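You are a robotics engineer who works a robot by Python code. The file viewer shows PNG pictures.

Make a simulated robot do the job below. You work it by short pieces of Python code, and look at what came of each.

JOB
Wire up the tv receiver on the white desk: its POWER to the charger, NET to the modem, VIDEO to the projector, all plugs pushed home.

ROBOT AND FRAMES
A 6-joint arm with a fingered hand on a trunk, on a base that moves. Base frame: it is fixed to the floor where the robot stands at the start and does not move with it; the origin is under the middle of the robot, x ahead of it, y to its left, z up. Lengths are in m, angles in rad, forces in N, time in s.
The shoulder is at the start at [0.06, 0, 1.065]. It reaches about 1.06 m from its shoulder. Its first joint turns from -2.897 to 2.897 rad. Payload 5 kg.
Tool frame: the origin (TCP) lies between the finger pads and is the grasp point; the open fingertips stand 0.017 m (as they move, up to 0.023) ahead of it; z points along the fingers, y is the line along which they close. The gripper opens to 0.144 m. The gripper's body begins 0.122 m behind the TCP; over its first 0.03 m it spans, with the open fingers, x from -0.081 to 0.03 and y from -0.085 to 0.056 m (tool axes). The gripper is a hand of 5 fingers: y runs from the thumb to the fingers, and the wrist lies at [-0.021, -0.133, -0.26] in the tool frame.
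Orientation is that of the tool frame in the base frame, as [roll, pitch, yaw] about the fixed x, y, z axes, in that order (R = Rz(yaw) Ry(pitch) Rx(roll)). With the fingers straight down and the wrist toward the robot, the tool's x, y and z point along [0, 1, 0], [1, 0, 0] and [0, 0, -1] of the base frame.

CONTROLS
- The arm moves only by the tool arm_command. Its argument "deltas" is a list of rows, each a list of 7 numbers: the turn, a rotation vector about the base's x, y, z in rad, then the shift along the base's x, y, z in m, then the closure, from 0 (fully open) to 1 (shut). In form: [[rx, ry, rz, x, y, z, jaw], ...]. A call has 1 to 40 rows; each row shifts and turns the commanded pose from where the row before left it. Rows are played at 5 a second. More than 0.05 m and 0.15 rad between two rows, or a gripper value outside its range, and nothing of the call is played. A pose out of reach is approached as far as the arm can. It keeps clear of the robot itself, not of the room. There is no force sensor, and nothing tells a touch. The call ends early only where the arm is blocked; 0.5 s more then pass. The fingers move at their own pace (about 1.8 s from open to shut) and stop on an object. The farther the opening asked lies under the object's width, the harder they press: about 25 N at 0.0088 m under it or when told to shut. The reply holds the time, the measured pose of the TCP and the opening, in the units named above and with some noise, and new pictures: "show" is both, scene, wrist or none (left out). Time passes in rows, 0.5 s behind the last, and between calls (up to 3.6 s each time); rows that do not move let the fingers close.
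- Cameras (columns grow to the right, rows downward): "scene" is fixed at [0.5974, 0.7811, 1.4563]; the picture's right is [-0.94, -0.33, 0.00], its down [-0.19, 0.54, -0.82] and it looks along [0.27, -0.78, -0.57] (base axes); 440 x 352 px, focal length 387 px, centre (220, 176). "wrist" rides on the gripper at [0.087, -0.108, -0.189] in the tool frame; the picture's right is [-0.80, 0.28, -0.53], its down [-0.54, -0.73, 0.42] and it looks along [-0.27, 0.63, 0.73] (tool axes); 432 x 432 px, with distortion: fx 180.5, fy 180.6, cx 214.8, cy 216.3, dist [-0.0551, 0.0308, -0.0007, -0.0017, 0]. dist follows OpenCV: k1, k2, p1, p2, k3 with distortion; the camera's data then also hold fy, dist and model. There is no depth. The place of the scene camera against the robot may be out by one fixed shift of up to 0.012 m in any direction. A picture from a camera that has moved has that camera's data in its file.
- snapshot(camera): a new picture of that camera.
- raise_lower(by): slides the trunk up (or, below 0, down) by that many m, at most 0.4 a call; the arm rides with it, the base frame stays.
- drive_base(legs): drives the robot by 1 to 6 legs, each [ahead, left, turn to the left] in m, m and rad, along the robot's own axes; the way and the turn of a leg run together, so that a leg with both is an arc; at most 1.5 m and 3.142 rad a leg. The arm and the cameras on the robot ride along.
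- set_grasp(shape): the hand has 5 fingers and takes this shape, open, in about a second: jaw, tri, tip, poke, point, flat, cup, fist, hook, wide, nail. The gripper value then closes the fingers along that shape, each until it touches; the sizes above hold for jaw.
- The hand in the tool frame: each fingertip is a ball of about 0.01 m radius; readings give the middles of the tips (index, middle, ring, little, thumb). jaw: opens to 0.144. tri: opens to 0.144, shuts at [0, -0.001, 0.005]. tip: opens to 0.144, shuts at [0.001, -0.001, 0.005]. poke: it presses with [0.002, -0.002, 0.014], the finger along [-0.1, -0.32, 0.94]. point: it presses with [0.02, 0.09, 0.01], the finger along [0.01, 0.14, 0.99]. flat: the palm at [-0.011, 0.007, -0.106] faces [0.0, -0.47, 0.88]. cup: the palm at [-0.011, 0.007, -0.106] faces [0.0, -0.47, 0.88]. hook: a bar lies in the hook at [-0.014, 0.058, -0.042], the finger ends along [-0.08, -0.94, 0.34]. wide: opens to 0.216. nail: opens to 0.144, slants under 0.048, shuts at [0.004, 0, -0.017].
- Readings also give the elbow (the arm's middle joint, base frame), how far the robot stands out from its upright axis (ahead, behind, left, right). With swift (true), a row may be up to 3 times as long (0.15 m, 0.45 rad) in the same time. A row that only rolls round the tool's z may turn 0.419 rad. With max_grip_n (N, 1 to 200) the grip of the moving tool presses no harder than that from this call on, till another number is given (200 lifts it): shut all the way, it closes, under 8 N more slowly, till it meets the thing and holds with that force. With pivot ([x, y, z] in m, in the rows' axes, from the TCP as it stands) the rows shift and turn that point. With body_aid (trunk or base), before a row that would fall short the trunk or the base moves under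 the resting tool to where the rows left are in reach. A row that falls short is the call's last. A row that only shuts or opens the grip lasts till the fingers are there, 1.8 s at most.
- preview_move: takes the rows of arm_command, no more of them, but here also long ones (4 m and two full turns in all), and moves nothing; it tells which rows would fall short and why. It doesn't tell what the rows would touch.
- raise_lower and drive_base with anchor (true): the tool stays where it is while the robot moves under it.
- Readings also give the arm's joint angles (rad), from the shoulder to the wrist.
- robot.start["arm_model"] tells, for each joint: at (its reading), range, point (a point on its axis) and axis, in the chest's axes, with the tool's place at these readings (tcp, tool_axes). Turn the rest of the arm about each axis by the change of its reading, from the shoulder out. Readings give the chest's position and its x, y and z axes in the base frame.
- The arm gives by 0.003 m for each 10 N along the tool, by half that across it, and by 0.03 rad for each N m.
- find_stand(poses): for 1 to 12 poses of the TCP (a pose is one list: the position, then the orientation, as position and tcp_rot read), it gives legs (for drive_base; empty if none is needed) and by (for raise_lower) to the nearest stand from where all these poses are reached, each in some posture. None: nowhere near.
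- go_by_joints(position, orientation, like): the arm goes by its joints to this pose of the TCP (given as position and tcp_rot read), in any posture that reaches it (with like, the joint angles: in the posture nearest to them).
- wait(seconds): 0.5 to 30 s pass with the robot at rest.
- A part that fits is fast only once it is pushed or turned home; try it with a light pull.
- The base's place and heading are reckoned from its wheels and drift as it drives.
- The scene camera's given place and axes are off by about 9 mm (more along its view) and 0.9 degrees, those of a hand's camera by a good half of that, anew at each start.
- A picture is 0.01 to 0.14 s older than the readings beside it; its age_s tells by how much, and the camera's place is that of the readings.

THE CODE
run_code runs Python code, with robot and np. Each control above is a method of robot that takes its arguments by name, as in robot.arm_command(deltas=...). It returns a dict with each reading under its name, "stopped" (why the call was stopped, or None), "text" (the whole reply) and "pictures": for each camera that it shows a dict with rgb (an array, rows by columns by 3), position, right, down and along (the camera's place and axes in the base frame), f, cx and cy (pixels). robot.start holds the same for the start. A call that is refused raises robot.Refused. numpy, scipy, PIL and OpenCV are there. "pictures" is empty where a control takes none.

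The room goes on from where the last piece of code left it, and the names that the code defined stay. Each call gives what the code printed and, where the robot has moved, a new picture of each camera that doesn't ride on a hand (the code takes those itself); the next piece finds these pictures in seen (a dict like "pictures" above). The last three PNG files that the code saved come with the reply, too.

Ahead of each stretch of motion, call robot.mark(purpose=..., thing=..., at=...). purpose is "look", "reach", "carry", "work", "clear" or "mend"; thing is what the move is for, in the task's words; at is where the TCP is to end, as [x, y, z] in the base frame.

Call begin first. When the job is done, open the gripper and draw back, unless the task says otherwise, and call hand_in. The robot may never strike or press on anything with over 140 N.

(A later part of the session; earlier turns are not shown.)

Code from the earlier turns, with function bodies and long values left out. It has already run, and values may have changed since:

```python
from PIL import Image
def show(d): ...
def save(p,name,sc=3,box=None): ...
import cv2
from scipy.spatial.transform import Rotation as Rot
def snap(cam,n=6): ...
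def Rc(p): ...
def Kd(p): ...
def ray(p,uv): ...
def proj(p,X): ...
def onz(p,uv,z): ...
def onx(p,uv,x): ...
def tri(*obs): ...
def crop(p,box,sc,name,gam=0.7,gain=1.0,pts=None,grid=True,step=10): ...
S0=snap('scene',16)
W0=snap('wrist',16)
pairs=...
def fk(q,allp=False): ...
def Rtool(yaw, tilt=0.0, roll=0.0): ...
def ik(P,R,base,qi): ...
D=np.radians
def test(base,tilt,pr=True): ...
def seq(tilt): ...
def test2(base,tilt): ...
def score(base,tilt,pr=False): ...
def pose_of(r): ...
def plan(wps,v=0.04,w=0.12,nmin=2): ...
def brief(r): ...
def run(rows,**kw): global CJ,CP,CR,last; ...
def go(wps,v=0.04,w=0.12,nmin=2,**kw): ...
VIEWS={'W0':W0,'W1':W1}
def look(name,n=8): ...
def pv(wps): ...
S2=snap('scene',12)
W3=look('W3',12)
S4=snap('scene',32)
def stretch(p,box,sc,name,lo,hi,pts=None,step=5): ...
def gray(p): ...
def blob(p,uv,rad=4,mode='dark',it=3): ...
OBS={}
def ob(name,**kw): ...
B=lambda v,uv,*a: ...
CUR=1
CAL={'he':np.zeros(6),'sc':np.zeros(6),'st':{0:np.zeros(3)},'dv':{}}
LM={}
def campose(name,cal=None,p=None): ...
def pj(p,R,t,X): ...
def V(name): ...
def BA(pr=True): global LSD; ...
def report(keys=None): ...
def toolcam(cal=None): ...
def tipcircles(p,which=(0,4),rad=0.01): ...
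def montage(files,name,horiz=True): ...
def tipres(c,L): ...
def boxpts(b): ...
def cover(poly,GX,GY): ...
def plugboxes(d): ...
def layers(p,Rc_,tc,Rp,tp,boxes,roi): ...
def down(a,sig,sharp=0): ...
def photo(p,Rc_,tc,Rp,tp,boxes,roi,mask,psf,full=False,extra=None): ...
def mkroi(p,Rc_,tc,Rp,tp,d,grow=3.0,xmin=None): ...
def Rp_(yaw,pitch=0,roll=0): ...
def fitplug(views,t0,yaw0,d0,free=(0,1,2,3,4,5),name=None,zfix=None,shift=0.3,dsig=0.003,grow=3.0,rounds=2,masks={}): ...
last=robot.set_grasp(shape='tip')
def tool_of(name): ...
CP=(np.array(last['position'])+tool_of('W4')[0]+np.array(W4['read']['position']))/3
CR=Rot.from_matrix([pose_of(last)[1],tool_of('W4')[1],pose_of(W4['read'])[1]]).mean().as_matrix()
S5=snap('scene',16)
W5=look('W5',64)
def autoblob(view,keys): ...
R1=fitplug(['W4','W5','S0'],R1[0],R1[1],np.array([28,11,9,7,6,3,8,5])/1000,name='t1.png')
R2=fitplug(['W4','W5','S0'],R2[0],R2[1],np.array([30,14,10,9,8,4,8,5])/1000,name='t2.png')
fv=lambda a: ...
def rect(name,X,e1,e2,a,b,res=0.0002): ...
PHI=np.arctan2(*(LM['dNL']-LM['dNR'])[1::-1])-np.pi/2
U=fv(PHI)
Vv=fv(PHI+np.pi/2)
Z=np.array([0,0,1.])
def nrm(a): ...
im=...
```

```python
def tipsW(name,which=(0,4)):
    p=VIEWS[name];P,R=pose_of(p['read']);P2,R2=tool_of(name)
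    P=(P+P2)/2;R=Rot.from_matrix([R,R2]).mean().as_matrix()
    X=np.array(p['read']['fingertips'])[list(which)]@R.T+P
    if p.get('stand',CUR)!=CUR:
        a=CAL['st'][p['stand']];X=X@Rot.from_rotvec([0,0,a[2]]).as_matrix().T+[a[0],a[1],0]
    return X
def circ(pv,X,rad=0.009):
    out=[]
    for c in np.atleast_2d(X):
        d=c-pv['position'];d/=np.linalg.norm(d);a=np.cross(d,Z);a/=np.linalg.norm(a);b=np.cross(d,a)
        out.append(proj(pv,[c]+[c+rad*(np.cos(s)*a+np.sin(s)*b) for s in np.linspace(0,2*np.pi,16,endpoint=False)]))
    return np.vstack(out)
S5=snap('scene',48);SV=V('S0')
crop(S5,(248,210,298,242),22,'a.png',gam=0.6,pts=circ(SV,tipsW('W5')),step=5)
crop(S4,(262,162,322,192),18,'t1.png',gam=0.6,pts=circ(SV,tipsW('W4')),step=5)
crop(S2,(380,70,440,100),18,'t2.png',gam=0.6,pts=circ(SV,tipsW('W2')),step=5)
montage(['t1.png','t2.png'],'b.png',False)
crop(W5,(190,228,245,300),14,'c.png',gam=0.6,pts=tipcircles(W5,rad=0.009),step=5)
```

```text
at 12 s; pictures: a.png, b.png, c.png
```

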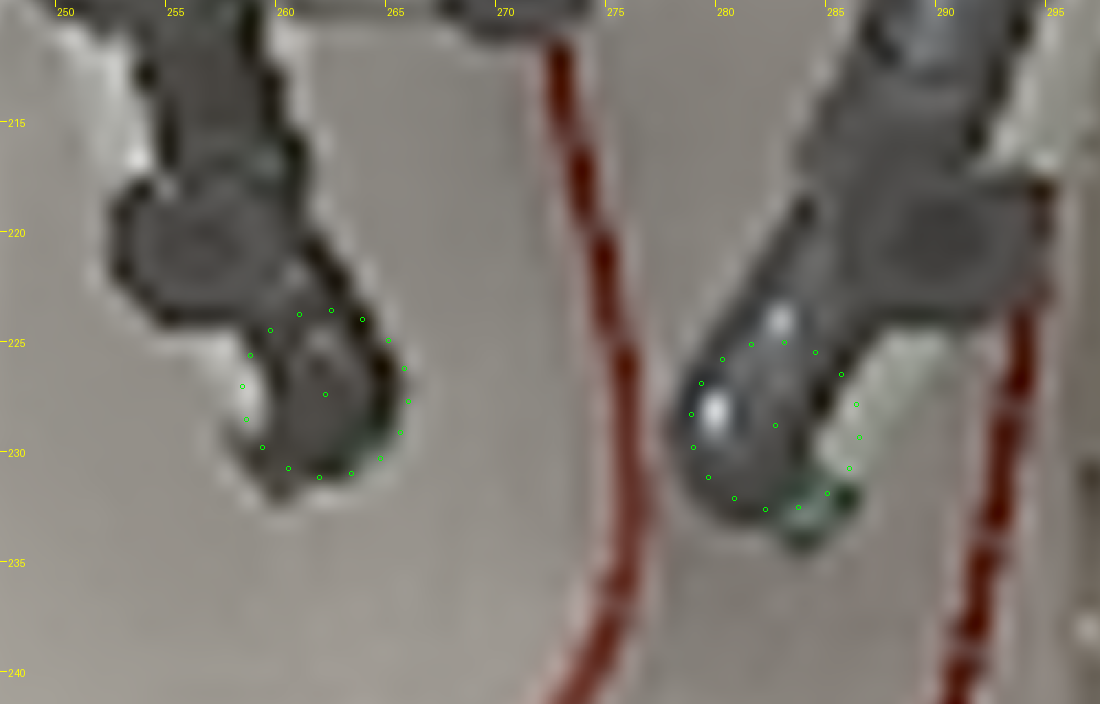

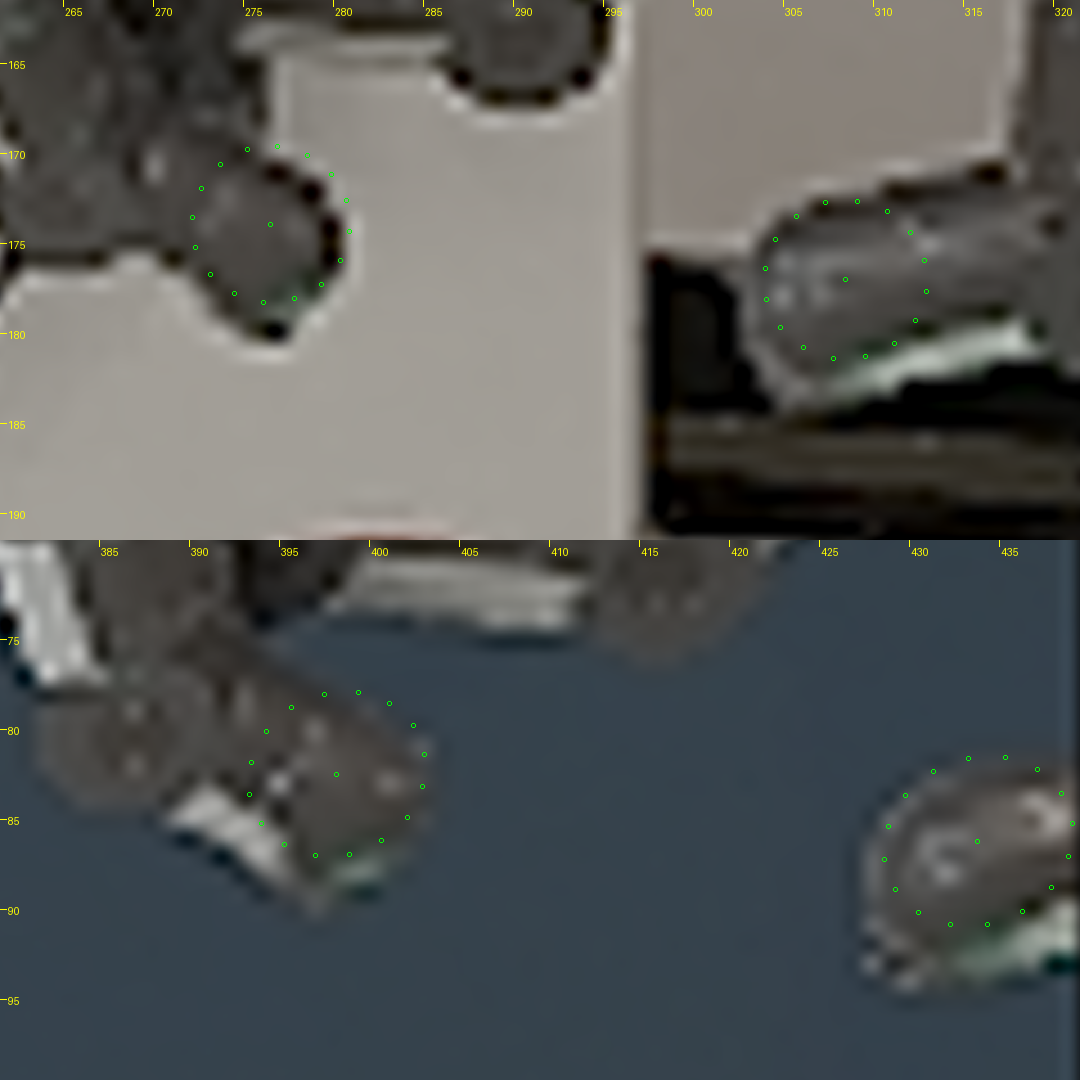

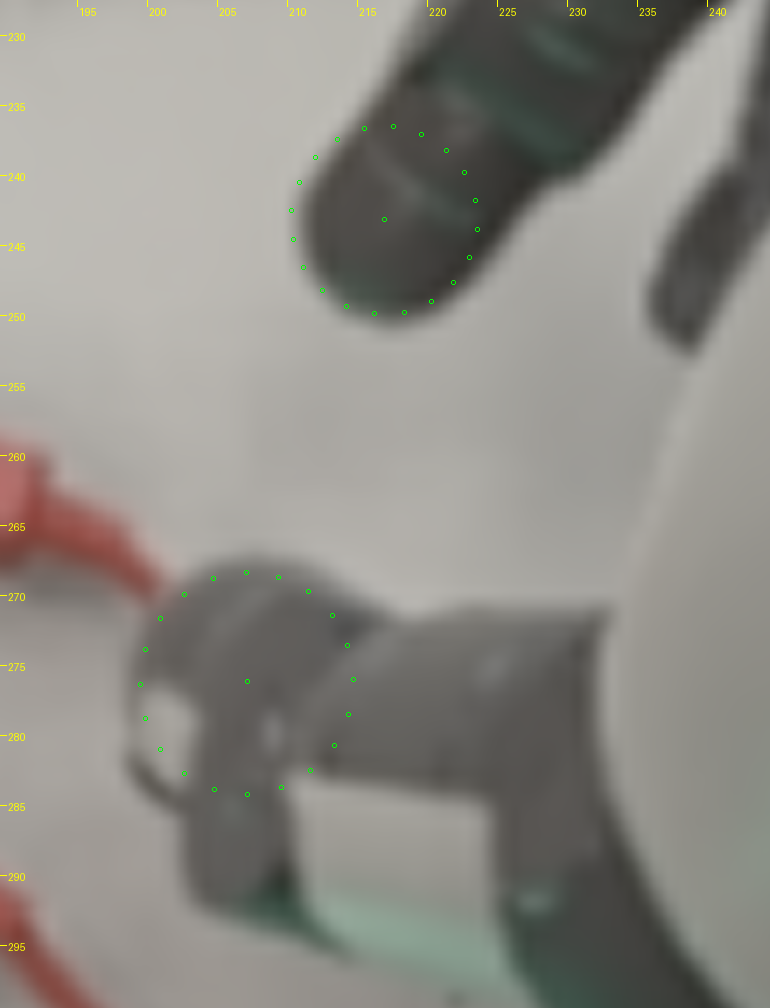

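```python
def actual(name):
    # tool pose from the calibrated camera pose
    R,t=campose(name);Rt_,tt=toolcam();R2=R@Rt_.T;return t-R2@tt,R2
Pa,Ra=actual('W5');print('cam-derived',Pa.round(4),(Pa-CP).round(4),Rot.from_matrix(Ra@CR.T).as_rotvec().round(4))
OFF=((Pa-CP)+(pose_of(last)[0]-CP))/2;print('OFF',OFF.round(4))
ZT=0.7585
TILT=D(25)
t,yaw,d=R1;f=fv(yaw);a=fv(yaw-np.pi/2);c=t-f*d[0]/2;Rg=Rtool(yaw,TILT)
th=np.array(last['fingertips'][4])
def thumb_at(s,h,back=0.):
    ball=np.array([c[0],c[1],ZT+h/1000])+a*(-d[1]/2+s/1000-0.0103)-f*back
    return ball-Rg@th-OFF
robot.mark(purpose='reach',thing='POWER lead plug',at=thumb_at(-2.5,13.5).tolist())
rows1=plan([(thumb_at(-2.5,34,0.008),Rg,0.80,0.018),(thumb_at(-2.5,13.5),Rg,0.80,0.007)])
print(len(rows1),robot.preview_move(deltas=rows1)['text'].split('\n')[0])
r=run(rows1)
W6=look('W6',16);S6=snap('scene',16)
crop(S6,(248,228,298,270),22,'a.png',gam=0.6,pts=circ(V('S0'),tipsW('W6')),step=5)
crop(W6,(175,228,245,305),14,'b.png',gam=0.6,step=5)
```

```text
cam-derived [0.7116 0.1058 0.8156] [0.0006 0.0008 0.0006] [ 0.0048 -0.0017  0.0006]
OFF [0.0004 0.0011 0.0005]
7 every row is in reach
t 14.0 stop None pos [0.7141 0.1446 0.7784] err mm [ 1.  -1.9  3.8] rot err [ 0.0018  0.0046 -0.0053] open 0.0288
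  idx [-0.0002, 0.0235, 0.0053] thumb [0.0015, -0.0256, 0.004] q [0.445, -0.007, 0.0, 2.332, 0.927, 0.791, -1.391] chest [0.2003, 0.0793, 0.9026]
at 14 s; pictures: scene, a.png, b.png
```

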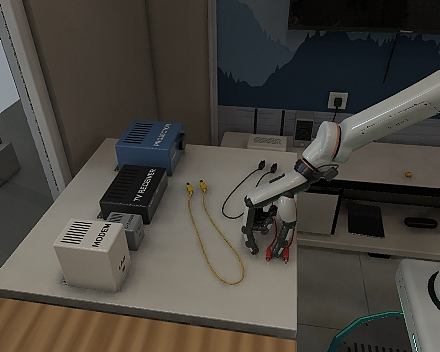

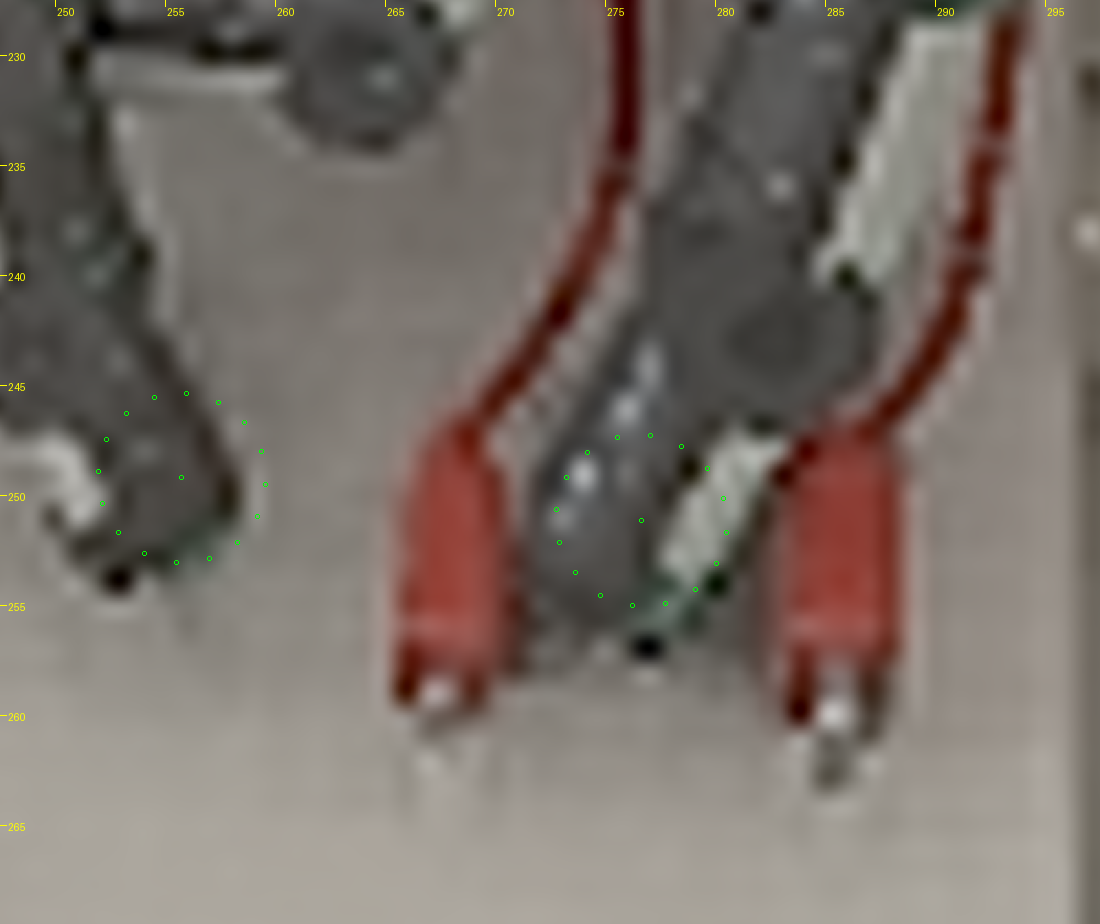

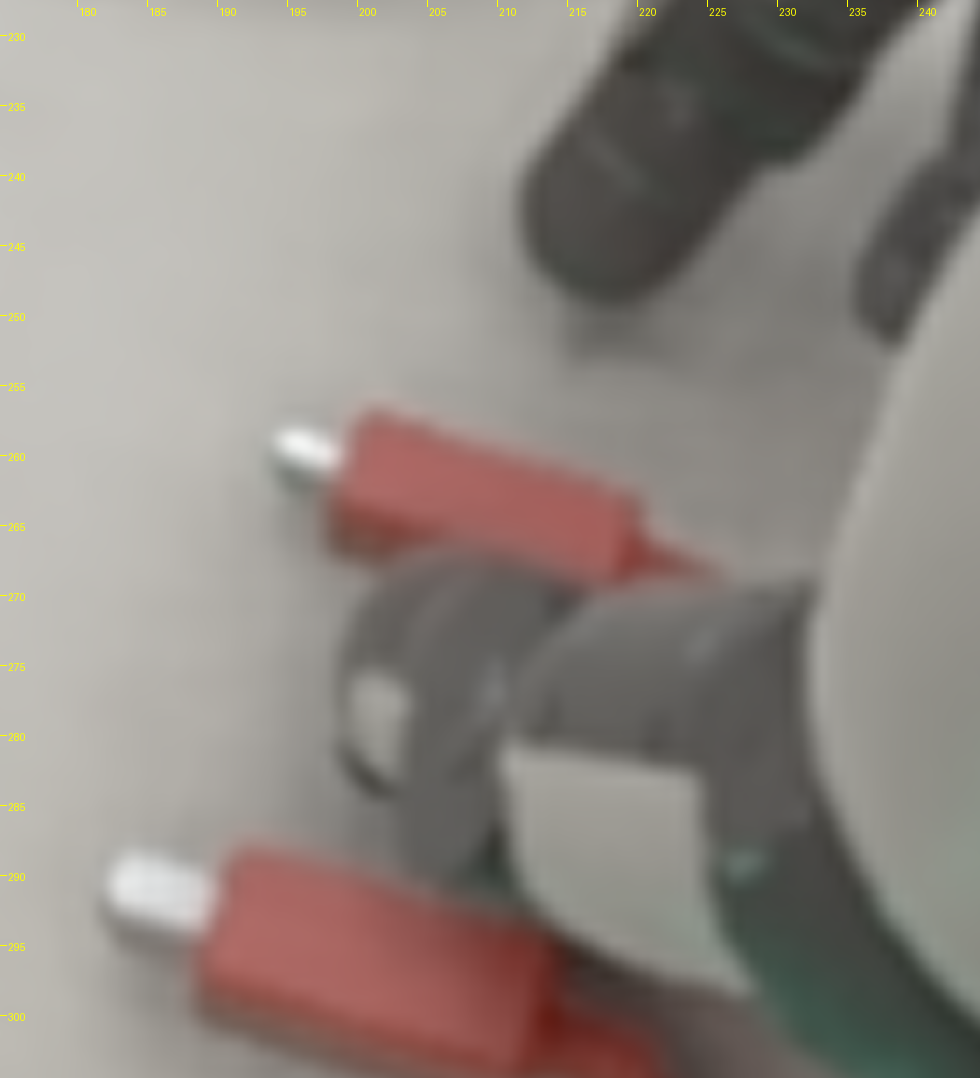

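```python
Pa,Ra=actual('W6');print('cam-derived',Pa.round(4),(Pa-CP).round(4),Rot.from_matrix(Ra@CR.T).as_rotvec().round(4),'CP',CP)
for i in range(3): print(robot.snapshot(camera='wrist')['pictures']['wrist']['position'],robot.snapshot(camera='wrist')['pictures']['wrist']['age_s'])
print(W6['position'])
print(robot.preview_move(deltas=[[0,0,0,0,0,0,0.8]])['text'])
print(tipsW('W6'))
def outline(name,t,Rp,d):
    pv=V(name);pts=[]
    for b in plugboxes(d)[1:]:
        c=boxpts(b)
        for i in range(8):
            for k in (1,2,4):
                if not i&k: pts+=[c[i]+(c[i|k]-c[i])*s for s in np.linspace(0,1,5)]
    return proj(pv,np.array(pts)@Rp.T+t)
crop(W6,(175,228,245,310),13,'a.png',gam=0.6,step=5,pts=np.vstack([outline('W6',R1[0],Rp_(R1[1]),R1[2]),outline('W6',R2[0],Rp_(R2[1]),R2[2]),tipcircles(W6,rad=0.009)]))
crop(W6,(0,0,432,432),2.4,'b.png',step=20)
```

```text
cam-derived [0.7129 0.1444 0.7779] [-0.0003 -0.002   0.0032] [-0.0012  0.0059 -0.0027] CP [0.71314326 0.14647335 0.77462335]
[0.6073 0.1237 0.9869] 0.038
[0.6073 0.1237 0.9869] 0.038
[0.6073 0.1237 0.9869] 0.038
[0.6073 0.1237 0.9869]
every row is in reach
fingertips at the last pose, as now bent (base frame): [[0.736, 0.153, 0.769], [0.715, 0.107, 0.83], [0.715, 0.081, 0.83], [0.717, 0.061, 0.832], [0.687, 0.144, 0.771]]
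[[0.73616966 0.15091791 0.7731291 ]
 [0.68775565 0.14274109 0.7752769 ]]
at 14 s; pictures: scene, a.png, b.png
```

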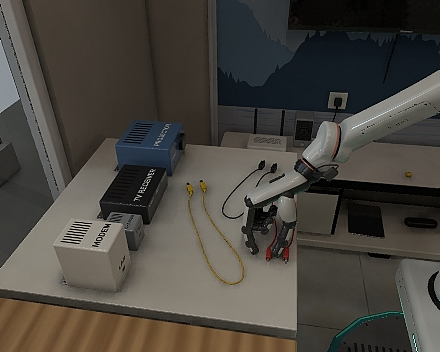

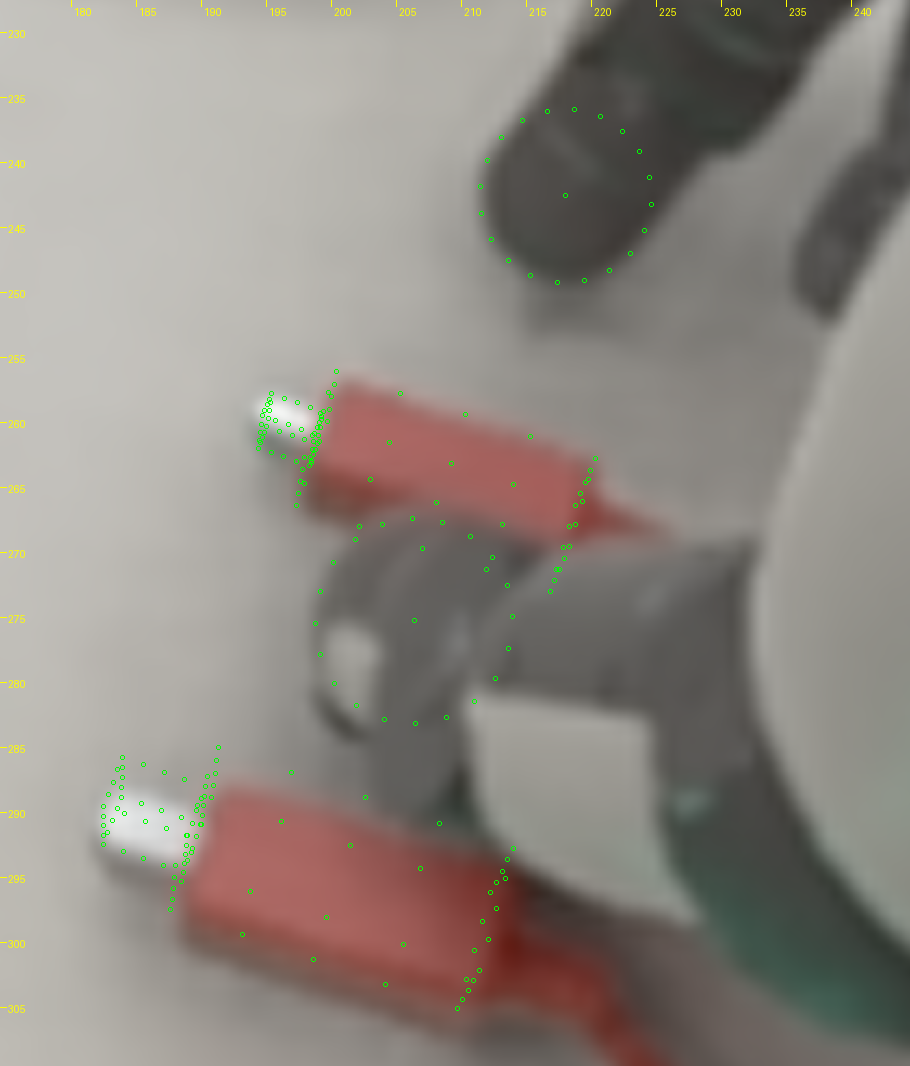

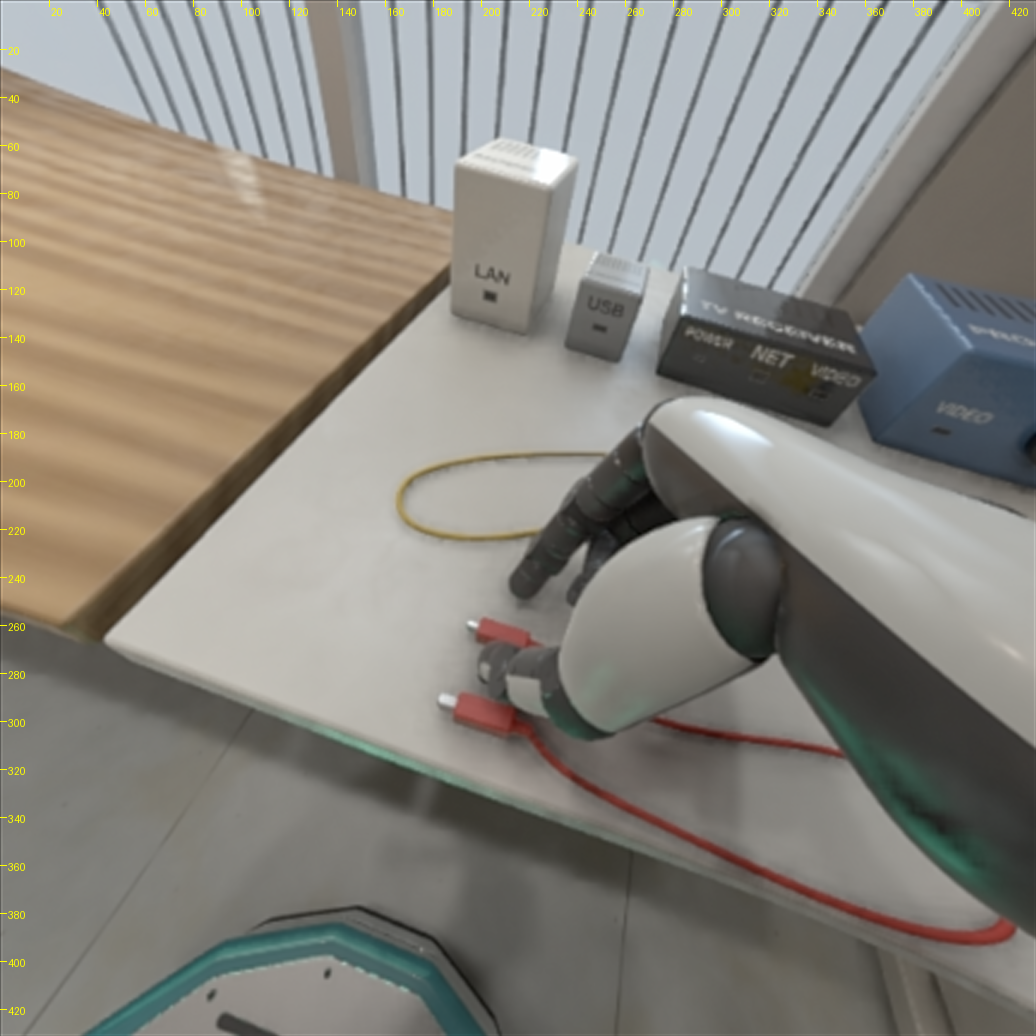

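```python
print(R1,R2)
W6=look('W6',64);S6=snap('scene',48);VIEWS['S5']=S5;VIEWS['S6']=S6
autoblob('W6',[('lan',3.5,'dark'),('usb',3.2,'dark'),('pvid',4,'dark')])
for k in ('lan','usb','pvid'): print(k,proj(V('W6'),LM[k]),OBS[k]['W6'])
for S in (S0,S5,S6): print(blob(S,(286,253),7,'red'),blob(S,(268.5,253),7,'red'))
crop(S5,(258,238,298,270),16,'t1.png',gam=0.6,step=5,pts=np.vstack([outline('S0',R1[0],Rp_(R1[1]),R1[2]),outline('S0',R2[0],Rp_(R2[1]),R2[2])]));crop(S6,(258,238,298,270),16,'t2.png',gam=0.6,step=5);montage(['t1.png','t2.png'],'a.png')
crop(W5,(150,245,210,305),14,'b.png',gam=0.6,step=5,pts=np.vstack([outline('W5',R1[0],Rp_(R1[1]),R1[2]),outline('W5',R2[0],Rp_(R2[1]),R2[2])]))
stretch(W6,(268,125,370,180),12,'c.png',15,80)
```

```text
(array([0.70200536, 0.16079053, 0.76500457]), np.float64(1.7622125129960764), array([0.02684789, 0.00960075, 0.01183753, 0.00542387, 0.00247495,
       0.00779384, 0.008     , 0.005     ])) (array([0.66372539, 0.15112285, 0.76605279]), np.float64(1.7669487053883386), array([0.02734223, 0.01052585, 0.01511597, 0.00773567, 0.00443824,
       0.01194799, 0.008     , 0.005     ]))
lan [203.7 122.1] (np.float64(203.79), np.float64(123.03))
usb [249.4 135.6] (np.float64(249.43), np.float64(136.27))
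pvid [390.8 178.4] (np.float64(391.73), np.float64(179.19))
lan [[203.65552259 122.10860617]] (np.float64(203.79), np.float64(123.03))
usb [[249.37967404 135.64882048]] (np.float64(249.43), np.float64(136.27))
pvid [[390.82960127 178.40063757]] (np.float64(391.73), np.float64(179.19))
(np.float64(286.0), np.float64(252.48)) (np.float64(268.54), np.float64(252.86))
(np.float64(286.01), np.float64(252.51)) (np.float64(268.53), np.float64(252.69))
(np.float64(285.9), np.float64(252.27)) (np.float64(268.19), np.float64(253.01))
at 14 s; pictures: a.png, b.png, c.png
```

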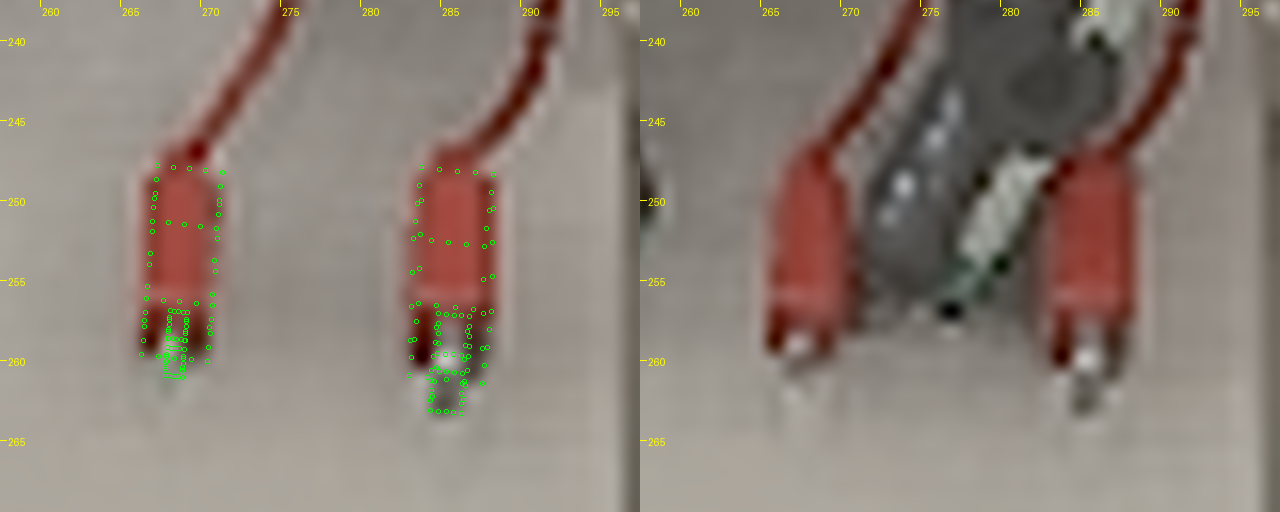

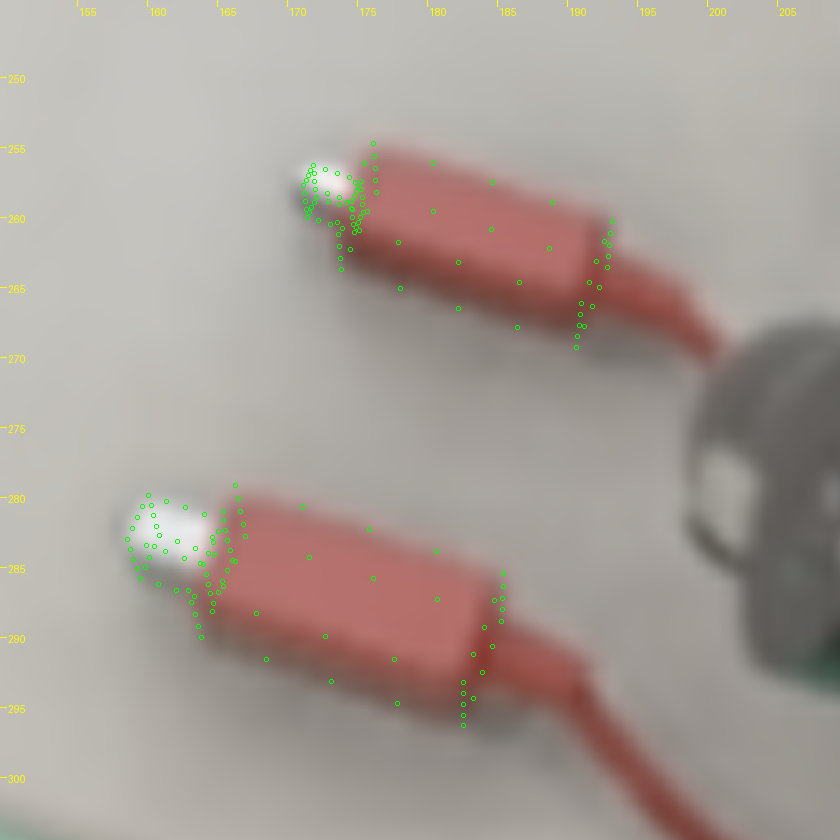

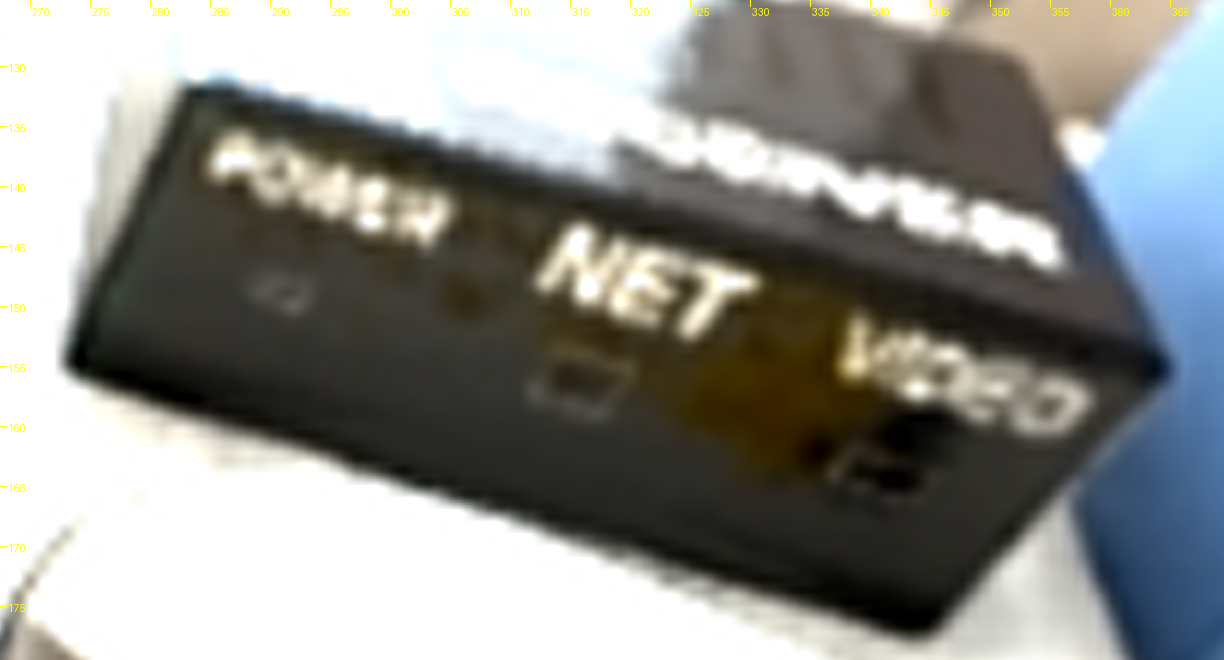

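```python
O=LM['dNR'].copy();O[2]=0
def duv(X): X=np.array(X)-O;return np.array([X@U,X@Vv,X[2]])
def wuv(u,v,z): return O+u*U+v*Vv+z*Z
for k,(a_,b_) in pairs.items():
    X,rr=tri((V('S0'),a_),(V('W0'),b_));print(k,duv(X).round(4),rr)
for k in ('lan','usb','pvid'):print(k,duv(LM[k]).round(4))
print('modem top',[duv(tri((V('S0'),a_),(V('W4'),b_))[0]).round(4) for a_,b_ in (((107.5,252),(175.3,111.5)),((122.5,223),(202,131.7)),((52.5,244),(191,96)),((72,218),(214,115)))])
def toprect(name,z,res=0.0005):
    return rect(name,wuv(0.43,0.36,z),-Vv,U,0.32,0.11,res)
im=np.vstack([toprect(v,0.822) for v in ('S0','W2','W4')]);im=(np.clip(im/255,0,1)**0.6*255).astype(np.uint8);Image.fromarray(im).save('a.png')
im=np.vstack([rect(v,wuv(0.378,0.36,0.81),-Vv,Z,0.32,0.06,0.0005) for v in ('W0','W2','W4','W5','W6')]);im=(np.clip(im/255,0,1)**0.6*255).astype(np.uint8);Image.fromarray(im).save('b.png')
```

```text
deskNR [-1.300e-03 -4.000e-04  7.562e-01] [0.0019, 0.0019]
deskFR [ 6.769e-01 -1.000e-04  7.591e-01] [0.0018, 0.0018]
blk1 [0.1105 0.109  0.7707] [0.0009, 0.0009]
blk2 [0.0723 0.1202 0.7705] [0.0008, 0.0008]
yel1 [0.3081 0.2616 0.7699] [0.0011, 0.0011]
yel2 [0.2725 0.2423 0.7697] [0.0002, 0.0002]
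rTFL [0.3778 0.4167 0.8215] [0.0009, 0.0009]
rTFR [0.3779 0.2455 0.8256] [0.0019, 0.0019]
rTBL [0.507  0.4198 0.8213] [0.0007, 0.0007]
rTBR [0.5057 0.2443 0.8228] [0.0015, 0.0015]
rBFL [0.3802 0.4186 0.763 ] [0.0004, 0.0004]
pTFL [0.3798 0.1983 0.8572] [0.0, 0.0]
pTBL [0.5459 0.1984 0.8572] [0.0013, 0.0013]
pBFL [0.3839 0.1979 0.7616] [0.0001, 0.0001]
psock [0.3788 0.1618 0.791 ] [0.001, 0.001]
csock [0.3789 0.4868 0.7909] [0.0004, 0.0004]
cTFR [0.3811 0.4571 0.8281] [0.0, 0.0]
cTFL [0.3819 0.514  0.8267] [0.001, 0.001]
cBFL [0.381  0.5136 0.7621] [0.0001, 0.0001]
lan [0.3775 0.5969 0.7921]
usb [0.3786 0.4864 0.7908]
pvid [0.3788 0.1601 0.7899]
modem top [array([0.3798, 0.6385, 0.8863]), array([0.3791, 0.5568, 0.8882]), array([0.4965, 0.6372, 0.8888]), array([0.4969, 0.5543, 0.8868])]
at 14 s; pictures: a.png, b.png
```

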